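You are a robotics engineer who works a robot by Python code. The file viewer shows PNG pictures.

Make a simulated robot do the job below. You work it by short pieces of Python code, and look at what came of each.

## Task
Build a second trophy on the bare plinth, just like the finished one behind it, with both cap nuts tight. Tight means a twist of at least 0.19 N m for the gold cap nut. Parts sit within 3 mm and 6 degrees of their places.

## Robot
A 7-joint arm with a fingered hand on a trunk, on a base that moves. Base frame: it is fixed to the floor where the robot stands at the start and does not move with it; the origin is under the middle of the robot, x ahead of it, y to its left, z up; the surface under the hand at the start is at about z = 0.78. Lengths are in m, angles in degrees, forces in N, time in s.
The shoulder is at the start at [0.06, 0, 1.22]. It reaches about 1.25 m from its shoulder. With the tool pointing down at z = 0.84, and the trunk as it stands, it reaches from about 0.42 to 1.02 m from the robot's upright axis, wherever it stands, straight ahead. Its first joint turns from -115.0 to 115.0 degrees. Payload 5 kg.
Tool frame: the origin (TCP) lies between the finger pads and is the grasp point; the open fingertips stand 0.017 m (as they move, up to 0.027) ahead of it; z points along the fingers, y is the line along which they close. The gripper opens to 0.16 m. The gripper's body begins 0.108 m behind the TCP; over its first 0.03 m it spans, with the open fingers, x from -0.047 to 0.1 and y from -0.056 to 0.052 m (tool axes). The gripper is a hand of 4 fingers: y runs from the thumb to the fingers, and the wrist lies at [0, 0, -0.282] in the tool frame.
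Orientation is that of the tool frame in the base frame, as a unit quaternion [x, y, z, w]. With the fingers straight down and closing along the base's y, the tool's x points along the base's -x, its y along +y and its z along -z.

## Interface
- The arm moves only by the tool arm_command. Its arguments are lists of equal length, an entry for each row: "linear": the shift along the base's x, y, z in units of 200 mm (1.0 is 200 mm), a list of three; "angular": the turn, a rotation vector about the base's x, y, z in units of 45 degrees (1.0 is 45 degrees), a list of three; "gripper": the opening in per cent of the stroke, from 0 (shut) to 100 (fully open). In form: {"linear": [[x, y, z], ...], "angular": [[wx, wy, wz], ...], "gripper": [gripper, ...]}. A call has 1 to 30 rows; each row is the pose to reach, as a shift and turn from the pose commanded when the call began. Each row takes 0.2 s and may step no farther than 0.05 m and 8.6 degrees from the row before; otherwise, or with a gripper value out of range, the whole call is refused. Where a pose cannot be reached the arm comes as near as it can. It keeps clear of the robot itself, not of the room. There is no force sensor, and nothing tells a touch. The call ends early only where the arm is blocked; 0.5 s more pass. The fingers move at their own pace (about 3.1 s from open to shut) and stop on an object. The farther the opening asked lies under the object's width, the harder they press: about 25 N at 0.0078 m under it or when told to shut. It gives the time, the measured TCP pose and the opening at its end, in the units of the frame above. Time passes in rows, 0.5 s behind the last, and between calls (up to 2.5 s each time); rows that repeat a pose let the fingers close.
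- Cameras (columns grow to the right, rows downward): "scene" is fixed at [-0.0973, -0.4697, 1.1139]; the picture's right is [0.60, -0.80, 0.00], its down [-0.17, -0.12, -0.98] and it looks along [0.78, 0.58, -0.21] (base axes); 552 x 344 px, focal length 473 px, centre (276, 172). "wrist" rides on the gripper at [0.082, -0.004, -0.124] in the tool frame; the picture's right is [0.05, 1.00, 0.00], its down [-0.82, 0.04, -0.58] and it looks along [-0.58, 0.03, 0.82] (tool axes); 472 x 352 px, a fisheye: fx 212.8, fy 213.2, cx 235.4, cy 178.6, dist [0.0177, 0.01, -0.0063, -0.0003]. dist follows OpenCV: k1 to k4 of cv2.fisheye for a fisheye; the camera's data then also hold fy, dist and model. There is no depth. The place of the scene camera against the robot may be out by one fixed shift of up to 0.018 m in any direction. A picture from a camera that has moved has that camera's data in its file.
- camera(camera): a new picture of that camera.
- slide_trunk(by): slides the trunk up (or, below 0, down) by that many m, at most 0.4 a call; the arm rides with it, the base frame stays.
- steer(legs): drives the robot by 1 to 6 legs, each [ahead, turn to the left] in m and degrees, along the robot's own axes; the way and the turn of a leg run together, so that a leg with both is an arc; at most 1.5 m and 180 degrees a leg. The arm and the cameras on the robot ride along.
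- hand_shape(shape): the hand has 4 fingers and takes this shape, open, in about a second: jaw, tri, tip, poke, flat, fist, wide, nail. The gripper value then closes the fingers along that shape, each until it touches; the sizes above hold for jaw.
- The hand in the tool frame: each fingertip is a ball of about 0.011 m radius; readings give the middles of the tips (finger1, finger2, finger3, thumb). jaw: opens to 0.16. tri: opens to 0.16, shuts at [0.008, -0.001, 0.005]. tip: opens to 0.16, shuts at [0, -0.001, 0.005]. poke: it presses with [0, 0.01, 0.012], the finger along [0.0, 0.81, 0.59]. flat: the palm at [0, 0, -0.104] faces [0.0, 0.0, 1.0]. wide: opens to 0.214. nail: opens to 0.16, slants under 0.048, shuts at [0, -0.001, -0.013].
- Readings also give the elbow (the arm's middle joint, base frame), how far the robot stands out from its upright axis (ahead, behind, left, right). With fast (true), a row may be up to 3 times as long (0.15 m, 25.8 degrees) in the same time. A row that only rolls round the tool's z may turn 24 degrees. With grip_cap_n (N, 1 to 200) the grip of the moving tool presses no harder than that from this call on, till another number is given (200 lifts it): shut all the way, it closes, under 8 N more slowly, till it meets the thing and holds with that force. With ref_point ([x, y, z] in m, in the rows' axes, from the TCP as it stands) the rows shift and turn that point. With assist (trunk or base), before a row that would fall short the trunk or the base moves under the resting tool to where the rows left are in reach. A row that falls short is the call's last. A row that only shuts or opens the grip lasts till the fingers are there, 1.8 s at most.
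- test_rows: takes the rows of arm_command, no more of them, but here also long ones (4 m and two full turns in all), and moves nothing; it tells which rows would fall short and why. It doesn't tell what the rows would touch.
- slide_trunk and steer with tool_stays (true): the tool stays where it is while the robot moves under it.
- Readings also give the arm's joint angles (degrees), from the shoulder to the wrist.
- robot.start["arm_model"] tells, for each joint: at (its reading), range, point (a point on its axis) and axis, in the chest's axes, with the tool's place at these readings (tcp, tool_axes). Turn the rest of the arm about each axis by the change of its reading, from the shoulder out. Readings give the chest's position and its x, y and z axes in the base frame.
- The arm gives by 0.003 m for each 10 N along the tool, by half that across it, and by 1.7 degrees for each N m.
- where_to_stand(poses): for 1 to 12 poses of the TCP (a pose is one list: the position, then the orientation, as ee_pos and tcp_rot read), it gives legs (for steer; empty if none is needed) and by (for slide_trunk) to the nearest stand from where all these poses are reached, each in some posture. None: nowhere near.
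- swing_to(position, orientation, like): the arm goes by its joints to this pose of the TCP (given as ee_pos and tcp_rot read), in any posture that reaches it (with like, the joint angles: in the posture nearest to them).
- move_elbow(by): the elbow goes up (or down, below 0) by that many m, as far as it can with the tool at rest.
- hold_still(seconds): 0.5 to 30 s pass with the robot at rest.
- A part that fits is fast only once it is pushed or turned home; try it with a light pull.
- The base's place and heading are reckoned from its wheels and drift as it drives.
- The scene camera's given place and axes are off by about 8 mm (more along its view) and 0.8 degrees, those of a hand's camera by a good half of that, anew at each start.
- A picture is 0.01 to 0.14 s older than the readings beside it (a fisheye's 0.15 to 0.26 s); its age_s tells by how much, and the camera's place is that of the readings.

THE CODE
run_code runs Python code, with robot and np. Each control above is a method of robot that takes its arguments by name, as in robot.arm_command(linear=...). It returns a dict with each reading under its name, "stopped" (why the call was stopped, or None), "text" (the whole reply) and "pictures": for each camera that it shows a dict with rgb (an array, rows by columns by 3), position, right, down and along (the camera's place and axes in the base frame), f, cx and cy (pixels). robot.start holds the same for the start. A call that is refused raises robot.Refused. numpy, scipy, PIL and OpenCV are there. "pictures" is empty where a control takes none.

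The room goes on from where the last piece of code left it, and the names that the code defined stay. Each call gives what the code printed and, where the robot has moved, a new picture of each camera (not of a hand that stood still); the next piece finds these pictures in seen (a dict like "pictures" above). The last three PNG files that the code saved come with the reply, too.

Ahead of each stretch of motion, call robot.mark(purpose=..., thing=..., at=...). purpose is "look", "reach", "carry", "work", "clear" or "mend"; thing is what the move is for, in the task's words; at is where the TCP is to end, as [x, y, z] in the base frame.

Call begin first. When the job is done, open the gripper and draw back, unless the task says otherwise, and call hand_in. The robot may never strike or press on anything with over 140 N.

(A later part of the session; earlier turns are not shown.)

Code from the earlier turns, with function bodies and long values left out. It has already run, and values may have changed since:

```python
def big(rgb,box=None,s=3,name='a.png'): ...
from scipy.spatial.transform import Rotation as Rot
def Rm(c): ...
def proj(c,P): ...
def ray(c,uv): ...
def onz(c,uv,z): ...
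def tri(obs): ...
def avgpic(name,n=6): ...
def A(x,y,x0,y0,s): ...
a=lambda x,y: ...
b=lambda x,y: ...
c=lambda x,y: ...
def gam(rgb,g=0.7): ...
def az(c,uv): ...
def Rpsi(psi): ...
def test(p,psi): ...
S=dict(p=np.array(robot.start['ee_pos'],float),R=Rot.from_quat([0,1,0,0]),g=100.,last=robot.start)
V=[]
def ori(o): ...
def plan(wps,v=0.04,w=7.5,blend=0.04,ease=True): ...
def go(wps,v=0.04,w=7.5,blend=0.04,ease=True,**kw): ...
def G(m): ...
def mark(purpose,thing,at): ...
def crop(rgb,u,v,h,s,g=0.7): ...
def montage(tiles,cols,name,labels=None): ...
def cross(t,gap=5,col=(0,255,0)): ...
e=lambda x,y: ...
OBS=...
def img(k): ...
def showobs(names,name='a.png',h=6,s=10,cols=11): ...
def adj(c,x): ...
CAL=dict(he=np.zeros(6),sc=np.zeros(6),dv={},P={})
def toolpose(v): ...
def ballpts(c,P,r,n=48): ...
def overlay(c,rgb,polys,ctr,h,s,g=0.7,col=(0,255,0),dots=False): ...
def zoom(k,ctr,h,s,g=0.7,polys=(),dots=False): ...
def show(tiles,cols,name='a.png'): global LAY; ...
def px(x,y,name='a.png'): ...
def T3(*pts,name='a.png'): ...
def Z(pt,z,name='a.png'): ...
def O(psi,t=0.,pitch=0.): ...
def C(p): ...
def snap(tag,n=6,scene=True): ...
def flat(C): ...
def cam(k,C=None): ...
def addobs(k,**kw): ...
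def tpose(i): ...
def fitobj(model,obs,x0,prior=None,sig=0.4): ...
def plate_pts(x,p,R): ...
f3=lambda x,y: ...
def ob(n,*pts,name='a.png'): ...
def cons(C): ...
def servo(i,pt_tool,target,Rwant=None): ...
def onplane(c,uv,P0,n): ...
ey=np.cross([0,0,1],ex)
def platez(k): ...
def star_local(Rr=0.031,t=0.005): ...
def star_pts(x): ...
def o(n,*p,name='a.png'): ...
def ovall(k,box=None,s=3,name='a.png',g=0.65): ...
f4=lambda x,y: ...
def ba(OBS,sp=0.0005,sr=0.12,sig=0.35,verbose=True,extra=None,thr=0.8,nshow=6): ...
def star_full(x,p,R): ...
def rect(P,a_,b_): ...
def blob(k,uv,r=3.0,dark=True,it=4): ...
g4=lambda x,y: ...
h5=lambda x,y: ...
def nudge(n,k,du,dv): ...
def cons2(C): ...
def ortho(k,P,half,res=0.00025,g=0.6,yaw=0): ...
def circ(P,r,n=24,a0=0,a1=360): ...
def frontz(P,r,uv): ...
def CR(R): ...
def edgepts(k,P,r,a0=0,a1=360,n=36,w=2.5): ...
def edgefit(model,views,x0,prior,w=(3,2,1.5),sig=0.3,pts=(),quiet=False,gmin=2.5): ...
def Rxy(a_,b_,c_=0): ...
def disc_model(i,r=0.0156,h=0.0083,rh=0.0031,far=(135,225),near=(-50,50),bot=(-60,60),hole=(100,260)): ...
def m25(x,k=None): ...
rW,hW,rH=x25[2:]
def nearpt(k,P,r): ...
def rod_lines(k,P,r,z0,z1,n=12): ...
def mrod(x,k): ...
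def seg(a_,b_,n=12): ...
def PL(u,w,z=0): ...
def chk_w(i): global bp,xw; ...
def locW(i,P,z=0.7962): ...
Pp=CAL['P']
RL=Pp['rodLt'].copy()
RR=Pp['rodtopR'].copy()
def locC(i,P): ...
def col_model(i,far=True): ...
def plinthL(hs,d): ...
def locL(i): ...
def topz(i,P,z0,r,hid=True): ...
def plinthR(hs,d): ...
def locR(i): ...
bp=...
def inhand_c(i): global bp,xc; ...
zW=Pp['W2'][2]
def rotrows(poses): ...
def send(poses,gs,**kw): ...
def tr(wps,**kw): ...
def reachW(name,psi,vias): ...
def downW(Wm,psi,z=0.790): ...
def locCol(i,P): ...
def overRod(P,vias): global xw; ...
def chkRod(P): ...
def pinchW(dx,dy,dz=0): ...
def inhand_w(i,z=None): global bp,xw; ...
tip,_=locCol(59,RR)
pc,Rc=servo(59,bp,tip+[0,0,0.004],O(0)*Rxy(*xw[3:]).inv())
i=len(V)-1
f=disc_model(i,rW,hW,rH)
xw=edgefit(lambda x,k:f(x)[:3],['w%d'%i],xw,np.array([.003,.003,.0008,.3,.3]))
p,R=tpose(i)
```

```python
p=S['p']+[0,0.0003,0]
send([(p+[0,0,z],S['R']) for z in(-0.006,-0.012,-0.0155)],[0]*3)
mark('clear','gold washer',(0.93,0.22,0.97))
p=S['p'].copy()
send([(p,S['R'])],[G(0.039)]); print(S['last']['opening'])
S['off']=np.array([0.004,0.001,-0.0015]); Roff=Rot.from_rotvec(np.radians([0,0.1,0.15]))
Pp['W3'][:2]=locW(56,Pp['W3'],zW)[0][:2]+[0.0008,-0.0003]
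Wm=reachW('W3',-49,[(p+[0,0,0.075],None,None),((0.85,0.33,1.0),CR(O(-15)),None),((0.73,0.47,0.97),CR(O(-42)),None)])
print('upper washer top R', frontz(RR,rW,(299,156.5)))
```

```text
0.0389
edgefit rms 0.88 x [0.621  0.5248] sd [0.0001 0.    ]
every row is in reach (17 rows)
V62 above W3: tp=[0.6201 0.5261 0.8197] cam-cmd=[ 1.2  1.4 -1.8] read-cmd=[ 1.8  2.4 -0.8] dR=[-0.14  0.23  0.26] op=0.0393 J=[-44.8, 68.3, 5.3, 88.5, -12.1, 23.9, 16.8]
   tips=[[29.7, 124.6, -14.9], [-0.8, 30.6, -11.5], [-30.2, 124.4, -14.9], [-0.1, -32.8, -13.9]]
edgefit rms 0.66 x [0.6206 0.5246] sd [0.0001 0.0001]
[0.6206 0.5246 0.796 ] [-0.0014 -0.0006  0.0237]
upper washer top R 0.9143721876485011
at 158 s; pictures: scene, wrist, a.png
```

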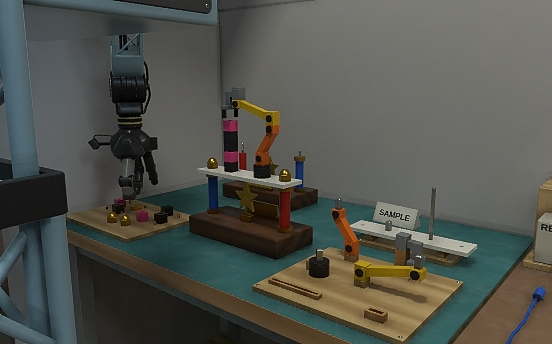

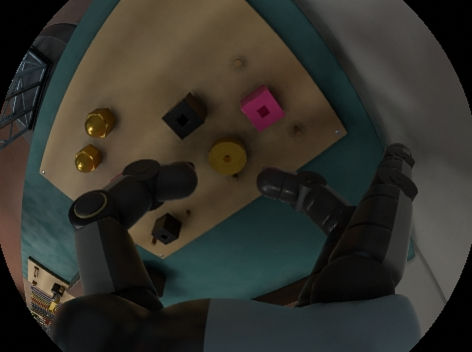

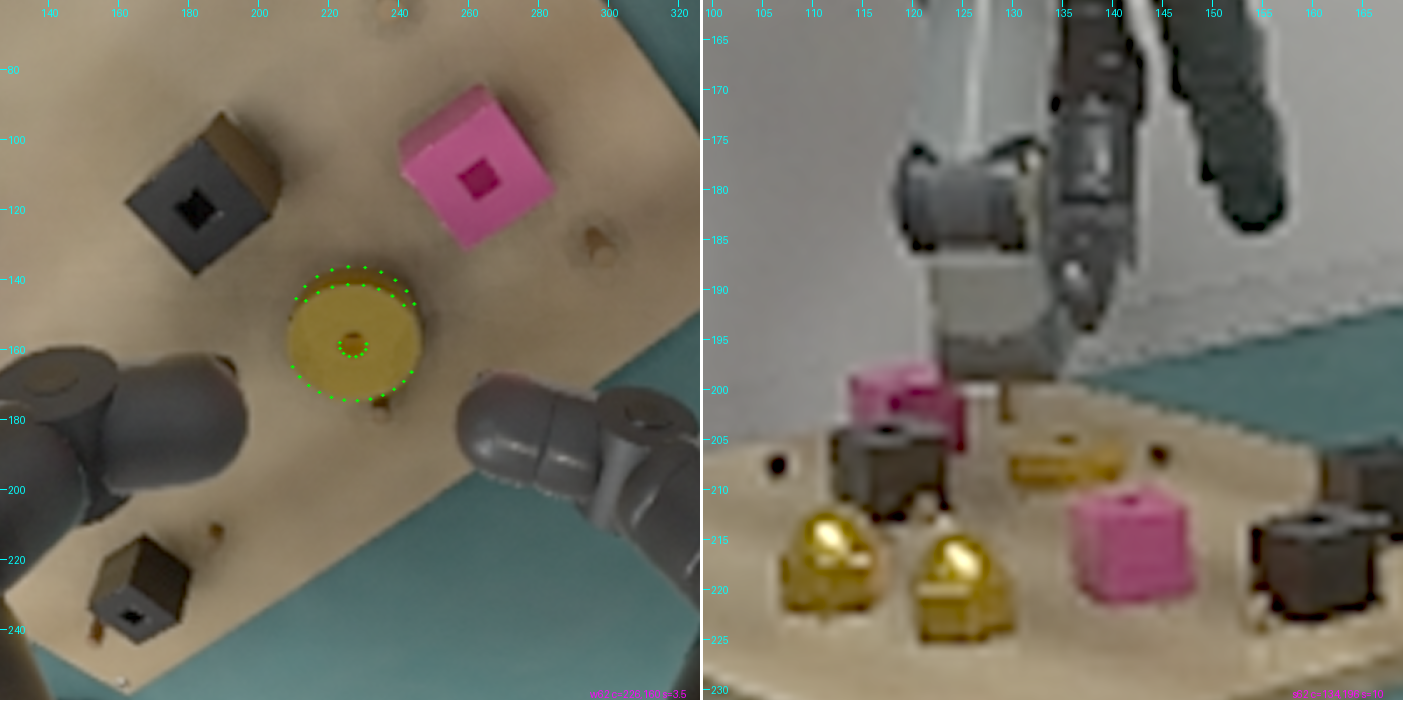

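```python
p,R=tpose(62); print(R.inv().apply(onz(cam('w62'),(182,138.7),0.8083)-Wm))
Wm=downW(Wm,-49,0.791)
```

```text
[ 0.0223 -0.0327 -0.0122]
V63 at washer: tp=[0.6248 0.5244 0.7907] cam-cmd=[ 4.3  0.2 -2.1] read-cmd=[ 3.3  1.6 -1.4] dR=[-0.34  0.33  0.45] op=0.0393 J=[-44.7, 71.4, 5.1, 86.2, -12.2, 23.0, 16.5]
   tips=[[29.7, 124.6, -14.9], [-0.8, 30.6, -11.5], [-30.2, 124.4, -14.9], [-0.1, -32.8, -13.9]]
edgefit rms 0.79 x [0.6222 0.525 ] sd [0.0001 0.0001]
[0.6222 0.525  0.796 ] [ 0.0022 -0.0015 -0.0053] hole px [224.6356 175.4177]
at 159 s; pictures: scene, wrist, a.png
```

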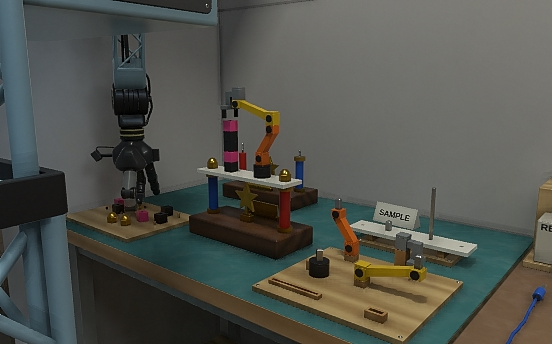

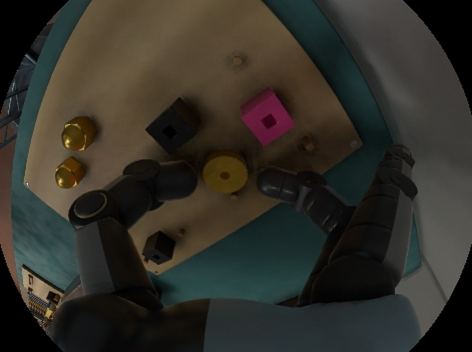

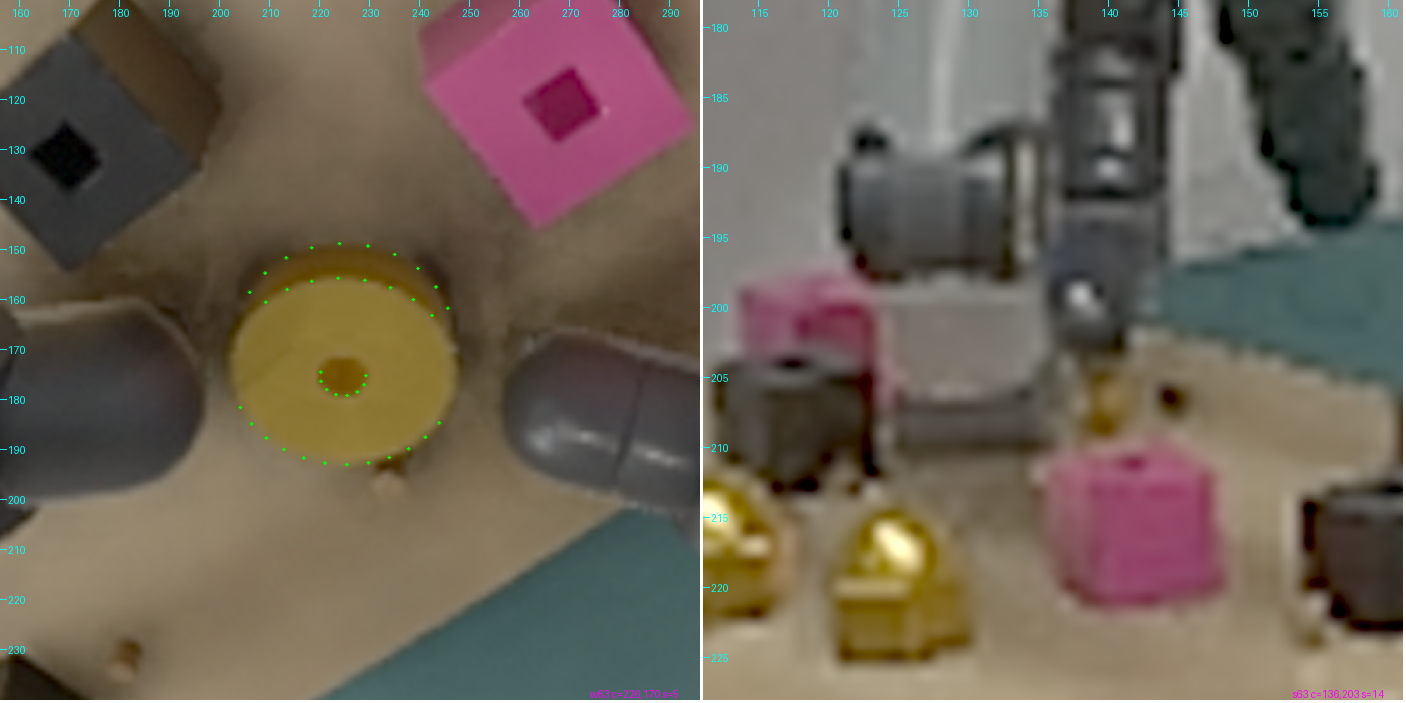

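```python
if pinchW(0.0008,0,-0.0003):
    mark('carry','gold washer',(0.941,0.431,0.913))
    S['off']=np.array([0.005,0.002,-0.002]); Roff=Rot.from_rotvec(np.radians([-0.25,-0.1,0.05]))
    d=overRod(np.array([0.9408,0.4297,0.9296]),[((0.64,0.51,0.93),None,None),((0.80,0.45,0.99),CR(O(-20)),None)])
```

```text
0.0241 [[0.0302, 0.1207, -0.0105], [0.0004, 0.0192, -0.013], [-0.0305, 0.1217, -0.0109], [0.0001, -0.0267, -0.0143]] 160.3
0.0194
every row is in reach (14 rows)
V64 washer over rod: tp=[0.942  0.4304 0.9473] cam-cmd=[ 5.2  1.4 -0.9] read-cmd=[ 4.   4.1 -2.1] dR=[-0.36  0.43 -0.05] op=0.0195 J=[-20.0, 76.3, 22.0, 49.8, -25.2, 58.1, -50.2]
   tips=[[30.4, 111.7, -2.2], [0.9, 19.2, -10.5], [-30.4, 107.4, -1.4], [-0.2, -25.0, -14.0]]
edgefit rms 1.03 x [0.9402 0.4289 0.    ] sd [0.0002 0.0001 0.0004]
edgefit rms 0.59 x [-0.0003 -0.0017  0.0001  0.038   0.0068] sd [0.0003 0.0001 0.0005 0.014  0.0094]
[0.9402 0.4289 0.9296] bottom - tip [ 1.9658 -0.5089  7.9674]
at 165 s; pictures: scene, wrist, a.png
```

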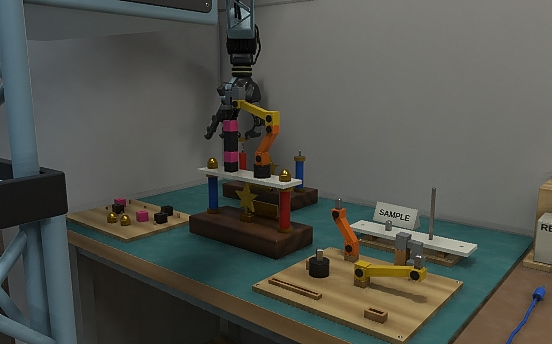

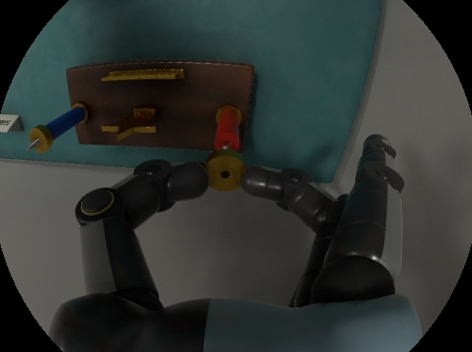

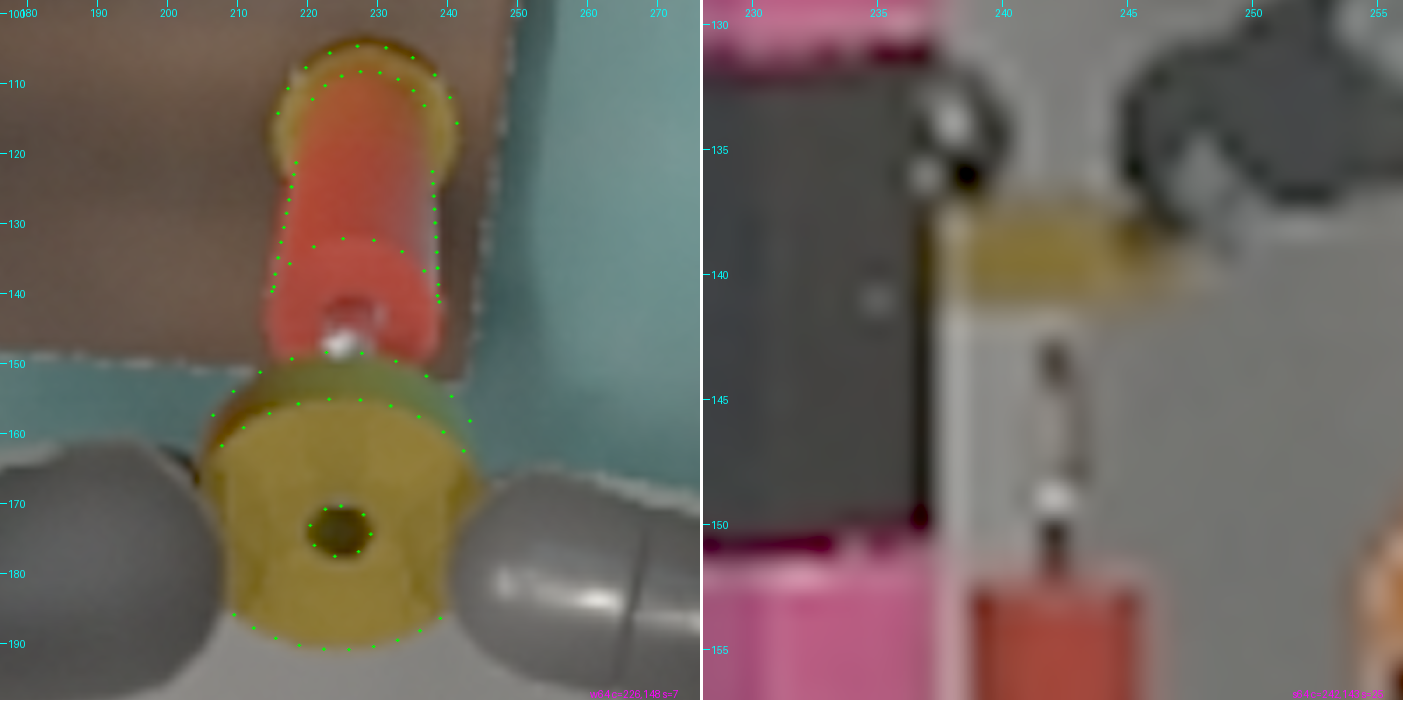

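```python
p=S['p']+[-0.0010,0.0002,0]
send([(p+[0,0,z],S['R']) for z in(-0.003,-0.006,-0.010,-0.015,-0.021)],[0]*5)
v=snap('washer on tip'); i=len(V)-1
f=disc_model(i,rW,hW,rH); xw=edgefit(lambda x,k:f(x)[:3],['w%d'%i],xw,np.array([.003,.003,.0008,.3,.3])); p,R=tpose(i); print(p+R.apply(xw[:3]),(R*Rxy(*xw[3:])).apply([0,0,-1]))
show([zoom('w%d'%i,(226,165),35,10,0.5),zoom('s%d'%i,RL,14,25,0.55)],2)
```

```text
V65 washer on tip: tp=[0.9396 0.4307 0.9257] cam-cmd=[ 3.8  1.5 -1.5] read-cmd=[ 3.4  2.6 -1.8] dR=[-0.26  0.41  0.04] op=0.0197 J=[-20.1, 77.8, 21.7, 49.5, -25.4, 56.8, -50.2]
   tips=[[30.4, 111.7, -2.2], [0.9, 19.2, -10.5], [-30.4, 107.4, -1.4], [-0.2, -25.0, -14.0]]
edgefit rms 0.71 x [-0.     -0.0012 -0.0004  0.0387  0.017 ] sd [0.0003 0.0001 0.0005 0.0135 0.0092]
[0.9396 0.4294 0.926 ] [0.0259 0.0388 0.9989]
at 166 s; pictures: scene, wrist, a.png
```

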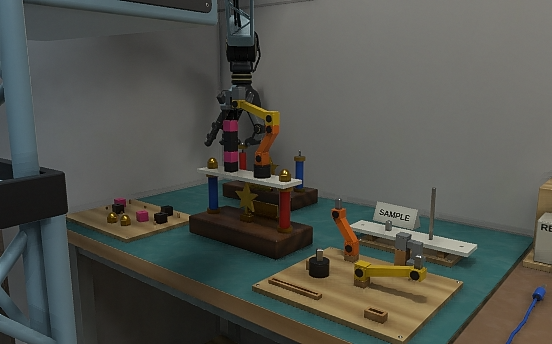

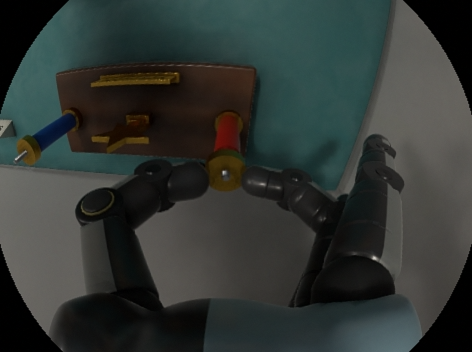

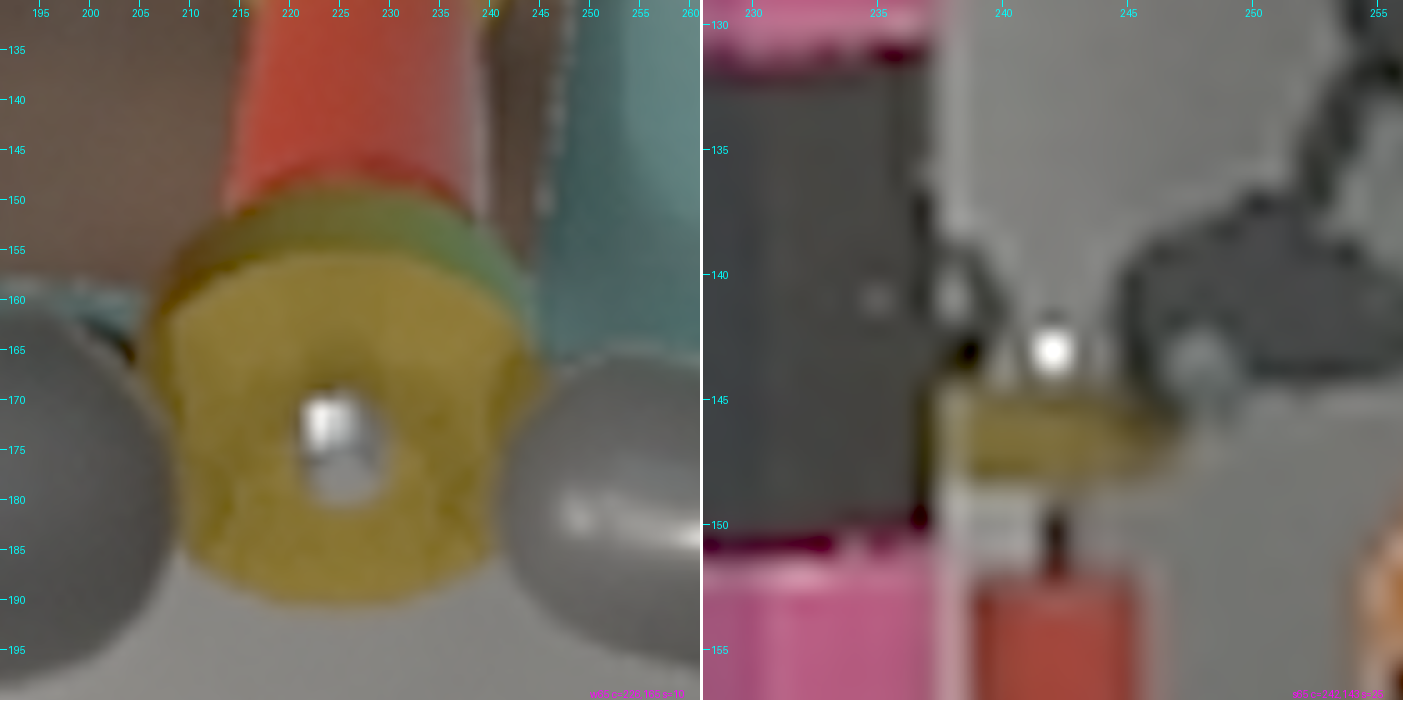

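```python
p=S['p']+[0,0.0003,0]
send([(p+[0,0,z],S['R']) for z in(-0.006,-0.011,-0.013)],[0]*3)
mark('clear','gold washer',(0.94,0.43,0.99))
p=S['p'].copy()
send([(p,S['R'])],[G(0.039)]); print(S['last']['opening'])
go([(p+[0,0,0.07],None,None),((0.90,0.36,1.02),None,None)],blend=0.03)
r=robot.hand_shape(shape='jaw'); S['last']=r; S['g']=100
v=snap('washers done')
DC=(Pp['dh+']+Pp['dh-'])/2; dyaw=np.degrees(np.arctan2(-(Pp['dh+']-Pp['dh-'])[0],(Pp['dh+']-Pp['dh-'])[1])); print(DC,dyaw,np.linalg.norm(Pp['dh+']-Pp['dh-']))
S['off']=np.array([0.004,0.0015,-0.0015]); Roff=Rot.from_rotvec(np.radians([0,0.2,0.2]))
Rw=O(-90+dyaw,-1); tcp=DC+ey*0.008+[0,0,0.045]
wps=[((0.85,0.15,1.04),CR(O(-45)),G(0.12)),(C(tcp+[0.005,0.02,0.15]),CR(Rw),G(0.09)),(C(tcp+[0,0,0.06]),None,G(0.085)),(C(tcp),None,G(0.085))]
t=tr(wps);print(t); assert t.startswith('every')
mark('reach','white deck',DC+ey*0.008)
go(wps,blend=0.05)
v=snap('above deck')
big(gam(V[66]['w']['rgb'],.6),(60,0,400,220),3,'a.png');big(gam(V[67]['w']['rgb'],.8),(90,0,390,310),3.5,'b.png')
```

```text
0.0386
V66 washers done: tp=[0.9021 0.3602 1.0198] cam-cmd=[ 2.1  0.2 -0.2] read-cmd=[ 2.   1.6 -0.7] dR=[-0.29 -0.04 -0.03] op=0.1563 J=[-13.3, 62.4, 22.8, 71.5, -25.9, 51.3, -48.6]
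   tips=[[29.7, 93.3, 6.1], [-0.1, 88.9, 7.0], [-29.9, 89.7, 6.2], [0.1, -87.8, 5.7]]
[ 0.7839 -0.1469  0.8087] -2.4173808079996766 0.2106868840082804
every row is in reach (18 rows)
V67 above deck: tp=[ 0.7817 -0.1394  0.8551] cam-cmd=[ 1.4  1.  -0.1] read-cmd=[0.8 0.3 1.6] dR=[0.13 0.28 0.15] op=0.0846 J=[14.0, 61.3, 1.5, 101.7, -3.4, 16.2, -7.4]
   tips=[[30.2, 52.7, 5.5], [0.0, 52.9, 5.4], [-29.8, 53.0, 6.1], [-0.3, -55.5, 4.2]]
at 176 s; pictures: scene, wrist, a.png, b.png
```

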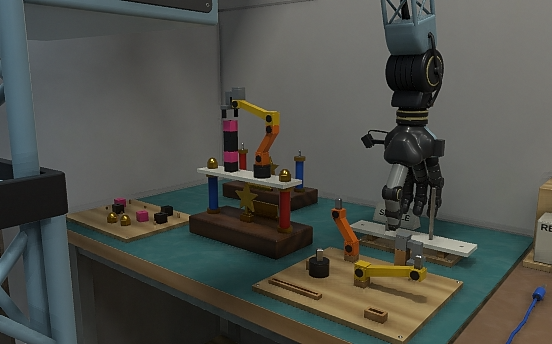

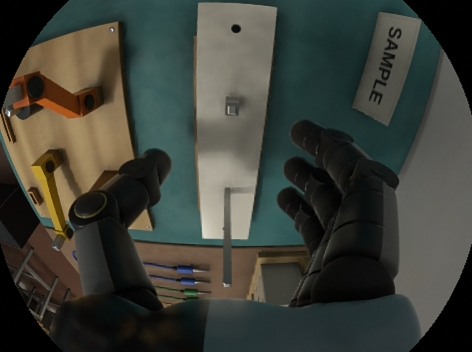

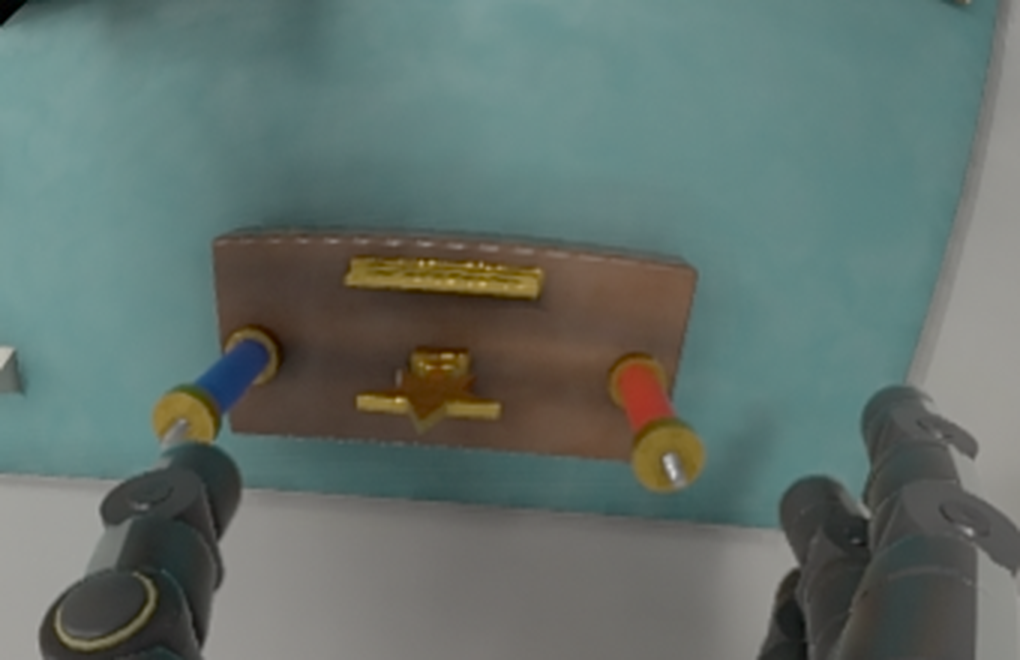

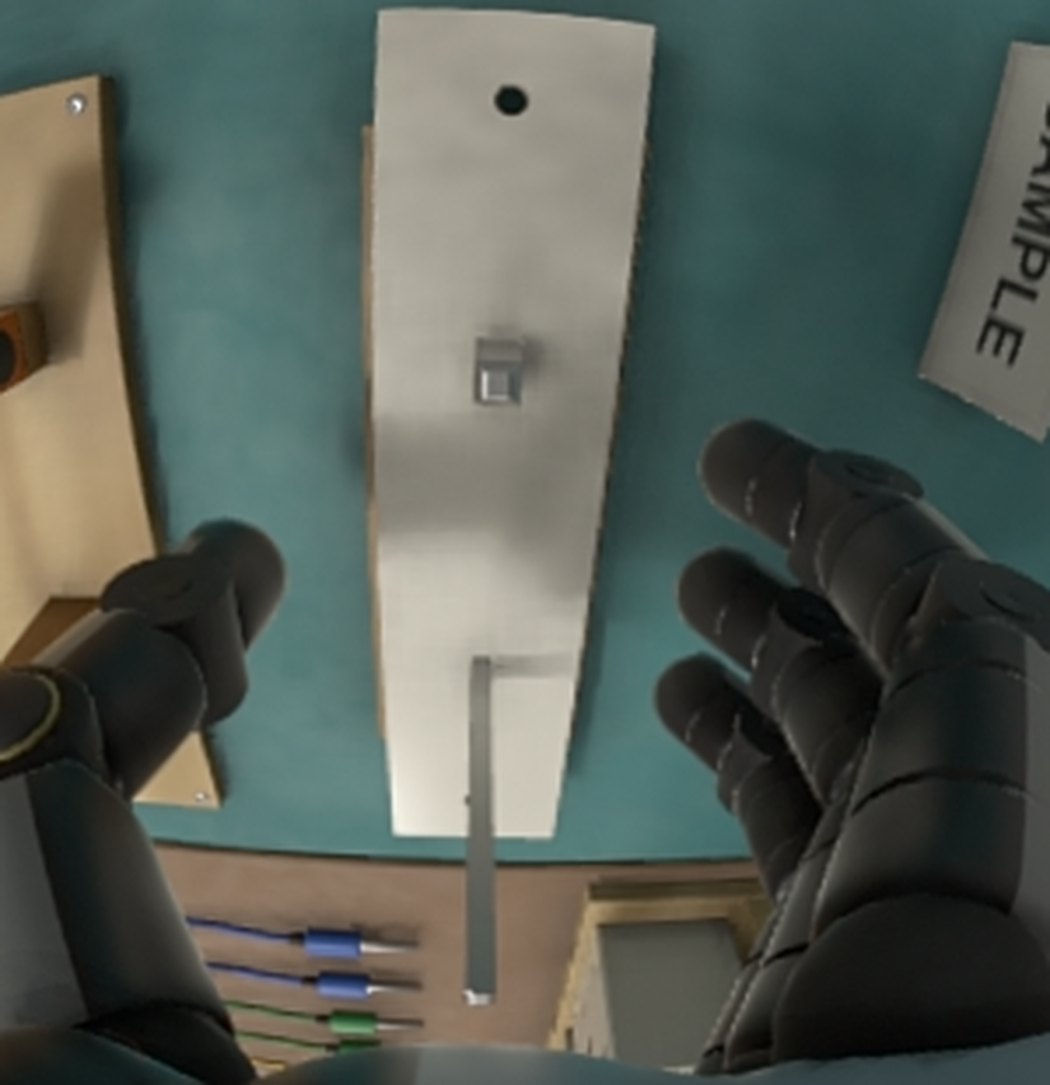

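```python
j35=lambda x,y:A(x,y,90,0,3.5)
addobs('w67',**{'dh+':blob('w67',j35(511,100),5),'scrD':j35(77,104),'scrC':j35(202,797),'dc2':j35(655,27),'dc4':j35(555,837),'drodtop':j35(480,997),'cd4':j35(919,376)})
del OBS['cd4']['w67']
ba(OBS,extra=cons2,verbose=['dh+','dh-','drodtop','rodtopR','rodLt'],thr=1.5,nshow=1); Pp=CAL['P']
zD=Pp['dh+'][2]
def deck_local(L,Wd,hd=0.105,rh=0.0034,full=True):
    out=[seg([Wd/2,-L/2+.004,0],[Wd/2,L/2-.03,0],24),seg([-Wd/2,-L/2+.004,0],[-Wd/2,L/2-.03,0],24),seg([-.027,-L/2,0],[-.008,-L/2,0],5),seg([.008,-L/2,0],[.027,-L/2,0],5),circ([0,hd,0],rh,12,0,330)]
    if full: out.append(seg([-.027,L/2,0],[.027,L/2,0],8))
    return [np.array(o_) for o_ in out]
def md(x,k=None): return [np.r_[x[:2],zD]+Rxy(0,0,x[2]).apply(l) for l in deck_local(*x[3:7])]
xd=edgefit(md,['w67'],np.r_[DC[:2],np.radians(dyaw),0.25,0.06,0.105,0.0034],np.array([.004,.004,.02,.004,.003,.002,.001]),w=(4,2,1.5)); print(np.degrees(xd[2]))
c_=cam('w67'); Rd=Rxy(0,0,xd[2]); Od=np.r_[xd[:2],zD]
for n,u,z in(('peg near L',(477,338),zD),('peg near R',(524,340),zD),('rod near L',(473,656),zD),('rod near R',(492,657),zD)): print(n,Rd.inv().apply(onz(c_,j35(*u),z)-Od))
print('peg top',T3((0,0),(0,0)) if 0 else tri([(c_,j35(497,387)),(cam('s'),b(743,254))]))
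print('rod top',Rd.inv().apply(Pp['drodtop']-Od))
show([zoom('w67',(233,125),125,3,0.8,polys=md(xd),dots=True),zoom('w67',(232,106),15,25,0.8)],2)
```

```text
cost 261.0 dof 262 drift [ 0.16 -0.2   0.08]
he [ 4.03 -2.34 -3.45 -0.42  0.61  0.01] sd [0.26 1.32 1.86 0.06 0.05 0.06]
sc [  2.12  -5.23 -16.76   0.68  -0.16   0.04] sd [1.64 2.8  1.44 0.09 0.08 0.07]
w67 world shift [ 0.3 -0.2 -0.1] [-0.04  0.06 -0.06]
dh- [ 0.7791 -0.2518  0.8094] [0.9 0.7 2.3] 4 
dh+ [ 0.7881 -0.0413  0.8098] [0.4 0.4 2.3] 11 
rodtopR [0.9309 0.2205 0.9304] [0.3 0.3 2.3] 9 
drodtop [ 0.7816 -0.191   0.9137] [0.5 0.7 2.3] 4 
sd2 [0.6594 0.0318 0.9204] [0.7 0.5 2.4] 5 {'w6': [-1.4, -0.7]}
rodLt [0.9407 0.4307 0.9302] [0.3 0.3 2.2] 8 {'w22': [1.2, 1.0]}
edgefit rms 0.71 x [ 0.7835 -0.1449 -0.0447  0.2523  0.0581  0.1039  0.0033] sd [0.     0.0001 0.0006 0.0003 0.0001 0.0002 0.0001]
-2.561810535113171
peg near L [-0.0046  0.0493  0.    ]
peg near R [0.0062 0.0494 0.    ]
rod near L [-0.0023 -0.0426  0.    ]
rod near R [ 0.0032 -0.0427  0.    ]
peg top (array([ 0.7856, -0.1013,  0.8298]), [array([0. , 0.1]), array([-0.,  0.])])
rod top [ 0.0002 -0.0462  0.1039]
at 176 s; pictures: a.png
```

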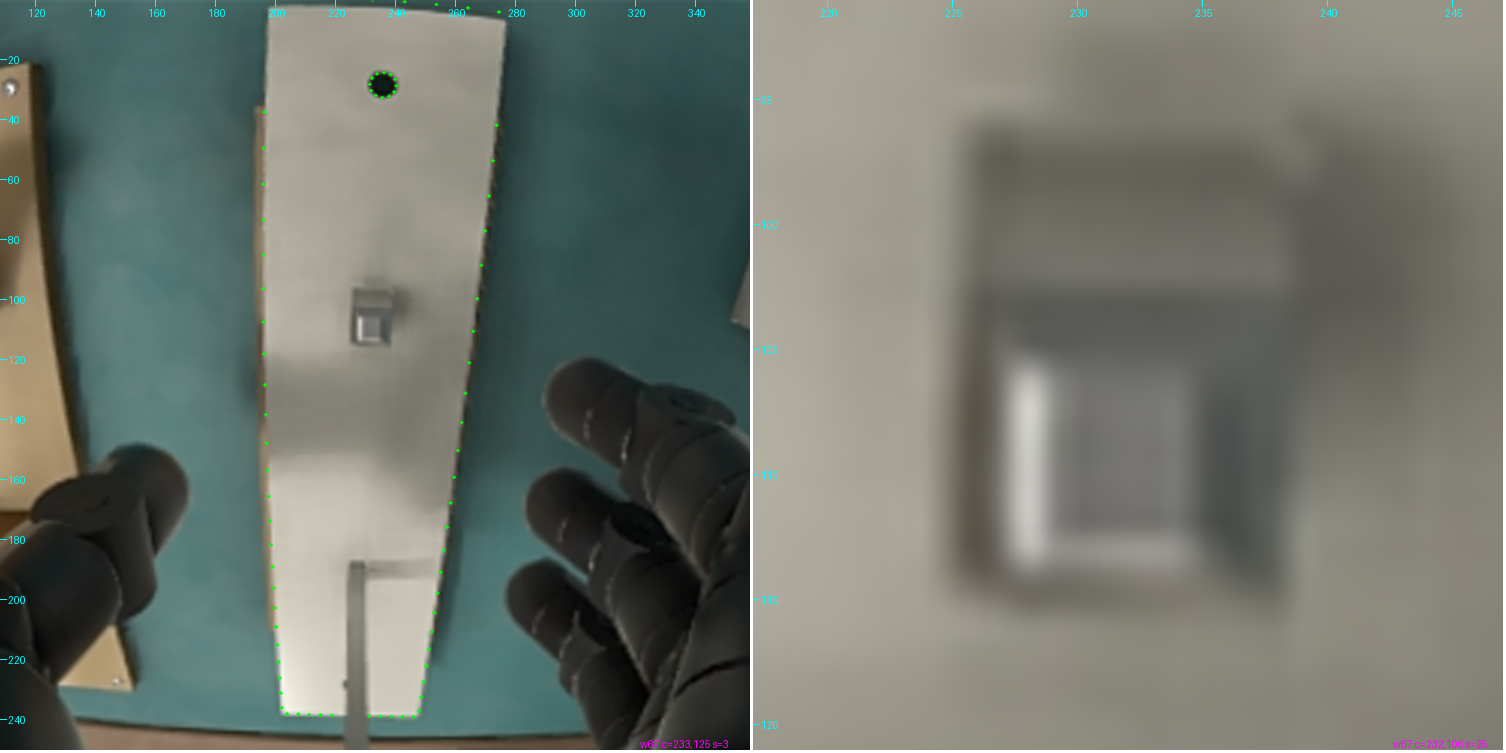

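```python
Od=np.r_[xd[:2],zD]-0.0011*Rd.apply([0,1,0]); LD,WD,TD=0.25,0.058,0.009
gp=Od+Rd.apply([0,0.012,0])+[0,0,-TD/2-0.0012]
pc,Rc=servo(67,[0,-0.0005,0.005],gp,O(-90+np.degrees(xd[2]),-1))
go([(pc+[0,0,0.012],Rc,G(0.08)),(pc,Rc,G(0.074))],v=0.015,blend=0.005)
v=snap('at deck')
def deck_fit(i,x0,prior,w=(4,2,1.5),quiet=False):
    """x: deck top centre in the tool frame, and its turn from the nominal grip"""
    p,R=tpose(i)
    def f(x,k=None):
        Ro=R*Rxy(*x[3:6])*O(-90).inv(); o_=p+R.apply(x[:3])
        L=[seg([WD/2,-.122,0],[WD/2,-.05,0],8),seg([WD/2,.058,0],[WD/2,.105,0],8),seg([-WD/2,-.122,0],[-WD/2,-.02,0],10),seg([-WD/2,.04,0],[-WD/2,.105,0],10),seg([-.027,-.125,0],[-.01,-.125,0],5),seg([.01,-.125,0],[.027,-.125,0],5),circ([0,.105,0],.0033,12,0,330)]
        return [o_+Ro.apply(l) for l in L]
    x=edgefit(f,['w%d'%i],x0,prior,w=w,quiet=quiet); Ro=R*Rxy(*x[3:6])*O(-90).inv(); return x,p+R.apply(x[:3]),Ro,f(x)
p,R=tpose(68); x0=np.r_[R.inv().apply(Od-p),(R.inv()*Rd*O(-90)).as_rotvec()]; print(x0)
xk,o_,Ro,pl=deck_fit(68,x0,np.array([.003,.003,.002,.003,.003,.01])); print(o_,Ro.as_rotvec(degrees=True))
show([zoom('w68',(233,150),150,2.4,0.7,polys=pl,dots=True),zoom('s68',v['tp'],36,10,0.6)],2)
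```

```text
V68 at deck: tp=[ 0.7854 -0.1355  0.8093] cam-cmd=[ 2.8 -0.7  0. ] read-cmd=[2.9 1.9 0.4] dR=[0.23 0.4  0.28] op=0.074 J=[13.3, 66.4, 1.3, 98.4, -3.3, 14.4, -7.0]
   tips=[[30.5, 49.5, 5.9], [-0.3, 47.7, 5.5], [-29.6, 47.8, 6.5], [0.7, -49.4, 4.1]]
[-0.0106 -0.0014 -0.0005  0.0149 -0.0023  0.0009]
edgefit rms 0.44 x [-0.0117 -0.0017 -0.0007  0.0152 -0.004   0.0032] sd [0.0001 0.     0.0001 0.0027 0.0011 0.0005]
[ 0.7832 -0.1471  0.81  ] [-0.0994  0.0176 -2.6942]
at 178 s; pictures: scene, wrist, a.png
```

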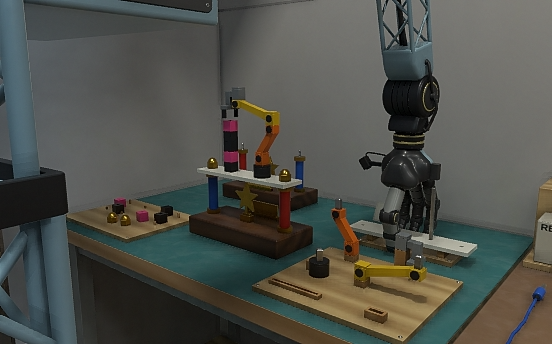

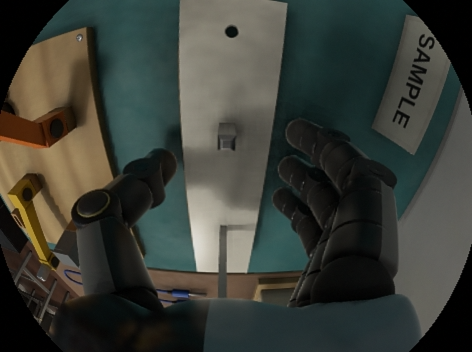

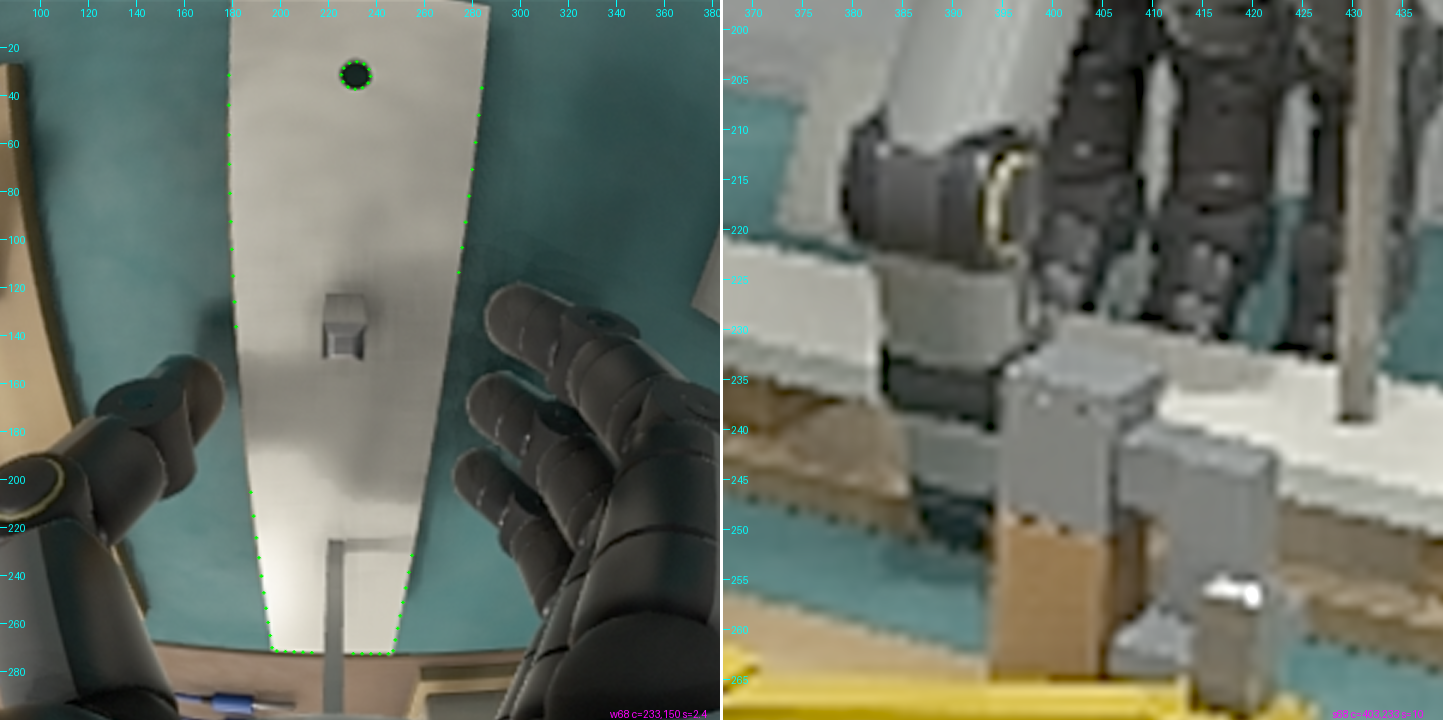

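```python
p,R=tpose(68); c_=cam('w68')
pl=[(np.array([p+R.apply([x_,y_,z]) for z in(-0.0007,0.0038,0.0083)]),(255,0,0)) for x_,y_ in((0,-0.037),(0,0.037),(0.03,0.038),(-0.03,0.037))]
pl+=[ballpts(c_,p+R.apply(t),0.011 if j<3 else 0.013,24) for j,t in enumerate(V[68]['tips'])]
show([zoom('w68',(168,165),25,12,0.55,polys=pl,dots=True),zoom('w68',(290,165),50,6,0.55,polys=pl,dots=True)],2)
```

```text
at 178 s; pictures: a.png
```

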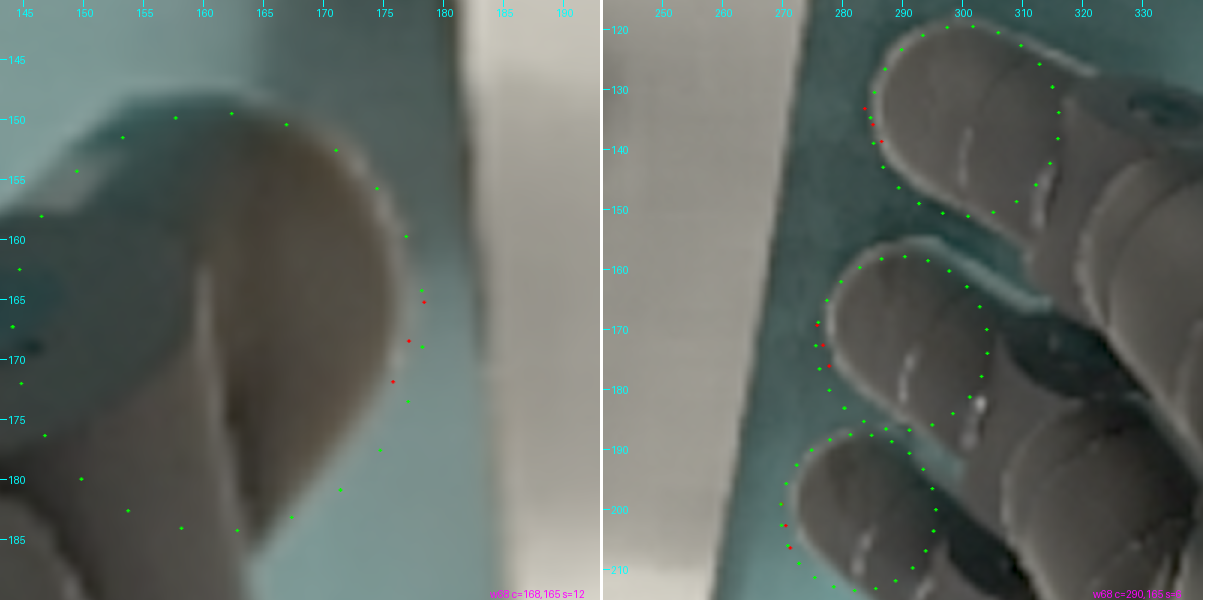

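```python
p1=S['p']+R.apply([0,-0.0012,0])+[0,0,0.0017]
send([(p1,S['R']),(p1,S['R']),(p1,S['R'])],[G(0.068),G(0.062),0],grip_cap_n=16)
print(S['last']['opening'],S['last']['fingertips'])
v=snap('deck gripped',scene=False)
xk,o_,Ro,pl=deck_fit(69,xk+[0,0.001,0.0015,0,0,0],np.array([.003,.003,.002,.05,.05,.05])); print(o_,Ro.as_rotvec(degrees=True))
if 0.045<S['last']['opening']<0.062:
    mark('carry','white deck',(0.936,0.337,0.92))
    p=S['p'].copy()
    send([(p+[0,0,z],S['R']) for z in(0.003,0.009,0.018,0.03)],[0]*4)
    v=snap('deck lifted')
    xk,o_,Ro,pl=deck_fit(70,xk,np.array([.003,.003,.003,.05,.05,.05])); print(o_,Ro.as_rotvec(degrees=True))
    show([zoom('w70',(233,150),150,2.4,0.7,polys=pl,dots=True),zoom('s70',v['tp'],72,5,0.6)],2)
```

```text
0.055 [[0.0297, 0.0377, 0.0069], [-0.0003, 0.0365, 0.0061], [-0.0299, 0.0368, 0.0063], [0.0002, -0.0404, 0.004]]
V69 deck gripped: tp=[ 0.7846 -0.1345  0.8102] cam-cmd=[ 3.2  0.2 -0.8] read-cmd=[ 3.9  2.6 -0.1] dR=[0.24 0.39 0.31] op=0.055 J=[13.2, 66.1, 1.3, 98.7, -3.3, 14.4, -7.0]
   tips=[[29.7, 37.7, 6.9], [-0.3, 36.5, 6.1], [-29.9, 36.8, 6.3], [0.2, -40.4, 4.0]]
edgefit rms 0.49 x [-0.0129 -0.0014  0.0011  0.0179 -0.0039  0.0185] sd [0.0001 0.0001 0.0001 0.0063 0.0013 0.0005]
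[ 0.7827 -0.1473  0.809 ] [-0.0688  0.1607 -3.5513]
V70 deck lifted: tp=[ 0.7825 -0.1337  0.8403] cam-cmd=[ 1.1  1.  -0.7] read-cmd=[ 1.7  1.6 -0.6] dR=[0.3  0.33 0.32] op=0.0526 J=[13.4, 62.9, 1.4, 100.9, -3.3, 15.2, -7.1]
   tips=[[30.7, 36.9, 5.5], [-0.1, 35.9, 6.6], [-29.7, 35.7, 7.5], [0.3, -40.3, 4.2]]
edgefit rms 0.57 x [-0.013  -0.0008  0.0015  0.0181  0.0056  0.0157] sd [0.0001 0.0001 0.0001 0.0065 0.0012 0.0006]
[ 0.7812 -0.1467  0.8387] [ 0.5366  0.1047 -3.373 ]
at 181 s; pictures: scene, wrist, a.png
```

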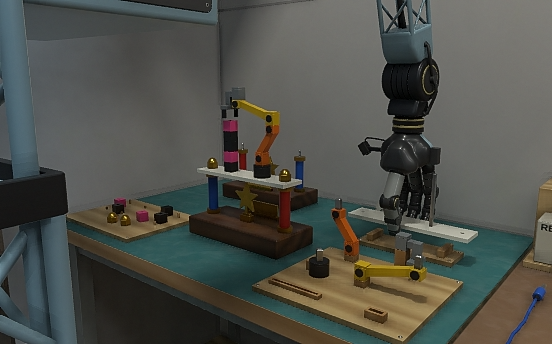

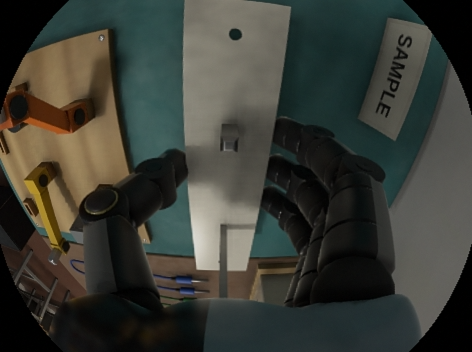

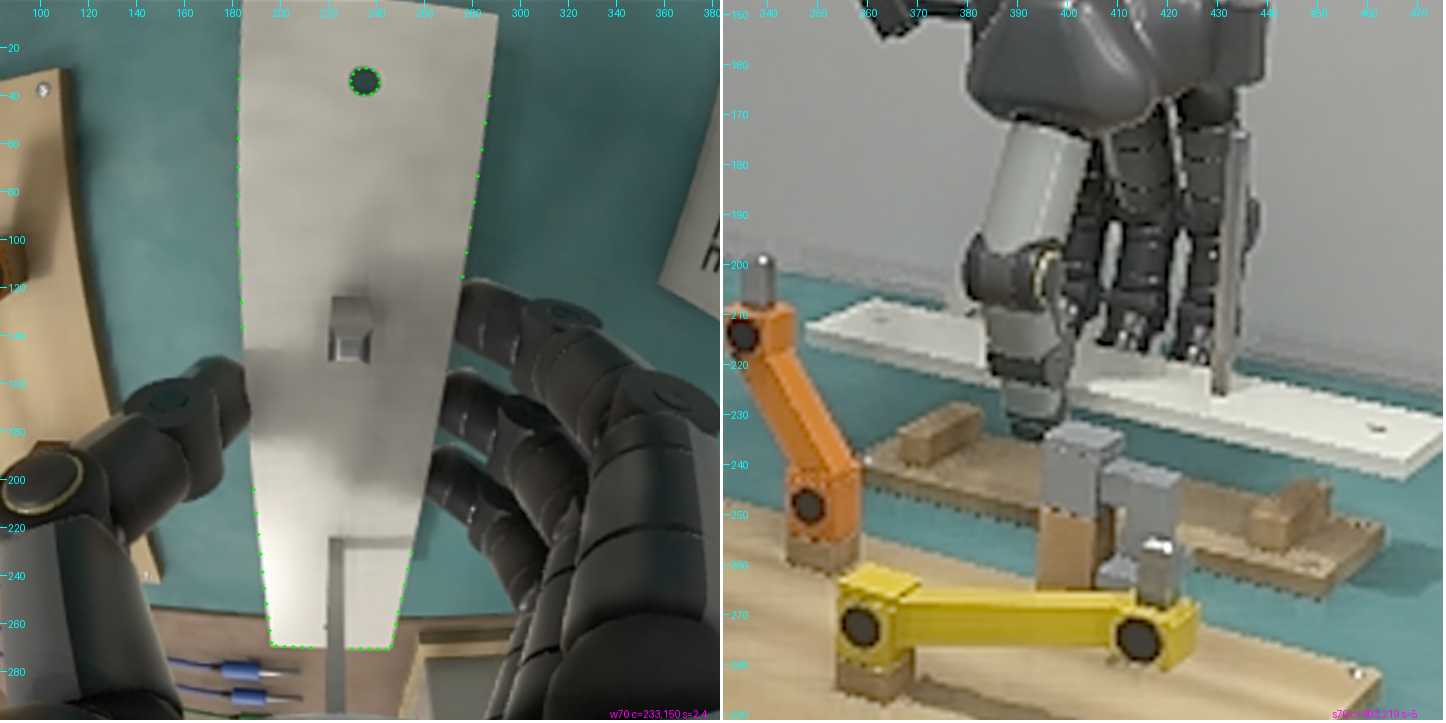

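```python
RL=Pp['rodLt'].copy(); RR=Pp['rodtopR'].copy(); PCn=(RL+RR)/2; pyaw=np.arctan2(-(RL-RR)[0],(RL-RR)[1]); print(PCn,np.degrees(pyaw))
Rdk=Rxy(*xk[3:6])*O(-90).inv()
Rw=Rxy(0,0,pyaw)*Rdk.inv(); tcp=PCn+[0,0,0.012+TD]-Rw.apply(xk[:3])
S['off']=np.array([0.0042,0.0012,-0.0013]); Roff=Rot.from_rotvec(np.radians([0,0.25,0.3]))
wps=[((0.79,-0.12,0.96),None,None),((0.88,0.10,0.99),CR(Rw),None),(C(tcp+[0,0,0.035]),None,None),(C(tcp),None,None)]
t=tr(wps,v=0.035);print(t); assert t.startswith('every')
go(wps,v=0.035,blend=0.05)
v=snap('deck over rods')
xk,o_,Ro,pl=deck_fit(71,xk,np.array([.003,.003,.003,.05,.05,.05])); print(o_,Ro.as_rotvec(degrees=True))
print('holes',o_+Ro.apply([0,.105,0]),o_+Ro.apply([0,-.105,0]),RL,RR)
show([zoom('w71',(233,150),150,2.4,0.6,polys=pl,dots=True),zoom('w71',(235,34),15,24,0.5,polys=[[RL]]),zoom('s71',PCn,45,8,0.6)],3) if 0 else None
show([zoom('w71',(233,150),150,2,0.6,polys=pl,dots=True),zoom('w71',(235,34),15,20,0.5,polys=[[RL]]),zoom('s71',PCn,50,6,0.6)],3)
```

```text
[0.9358 0.3256 0.9303] -2.6698936258871053
every row is in reach (20 rows)
V71 deck over rods: tp=[0.9347 0.3405 0.9523] cam-cmd=[ 1.9  3.1 -1.8] read-cmd=[ 2.4  2.5 -3.6] dR=[0.04 0.3  0.01] op=0.0524 J=[-24.9, 67.3, -2.1, 65.8, 1.7, 46.1, 25.1]
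   tips=[[30.7, 36.9, 5.5], [-0.1, 35.9, 6.6], [-30.4, 35.5, 5.8], [0.3, -40.3, 4.2]]
edgefit rms 0.61 x [-0.013  -0.0007  0.0014  0.0249  0.0081  0.0151] sd [0.0001 0.0001 0.0001 0.0064 0.0012 0.0006]
[0.9335 0.3275 0.9509] [ 0.1915  0.4302 -2.9212]
holes [0.9388 0.4324 0.9513] [0.9281 0.2226 0.9506] [0.9407 0.4307 0.9302] [0.9309 0.2205 0.9304]
at 185 s; pictures: scene, wrist, a.png
```

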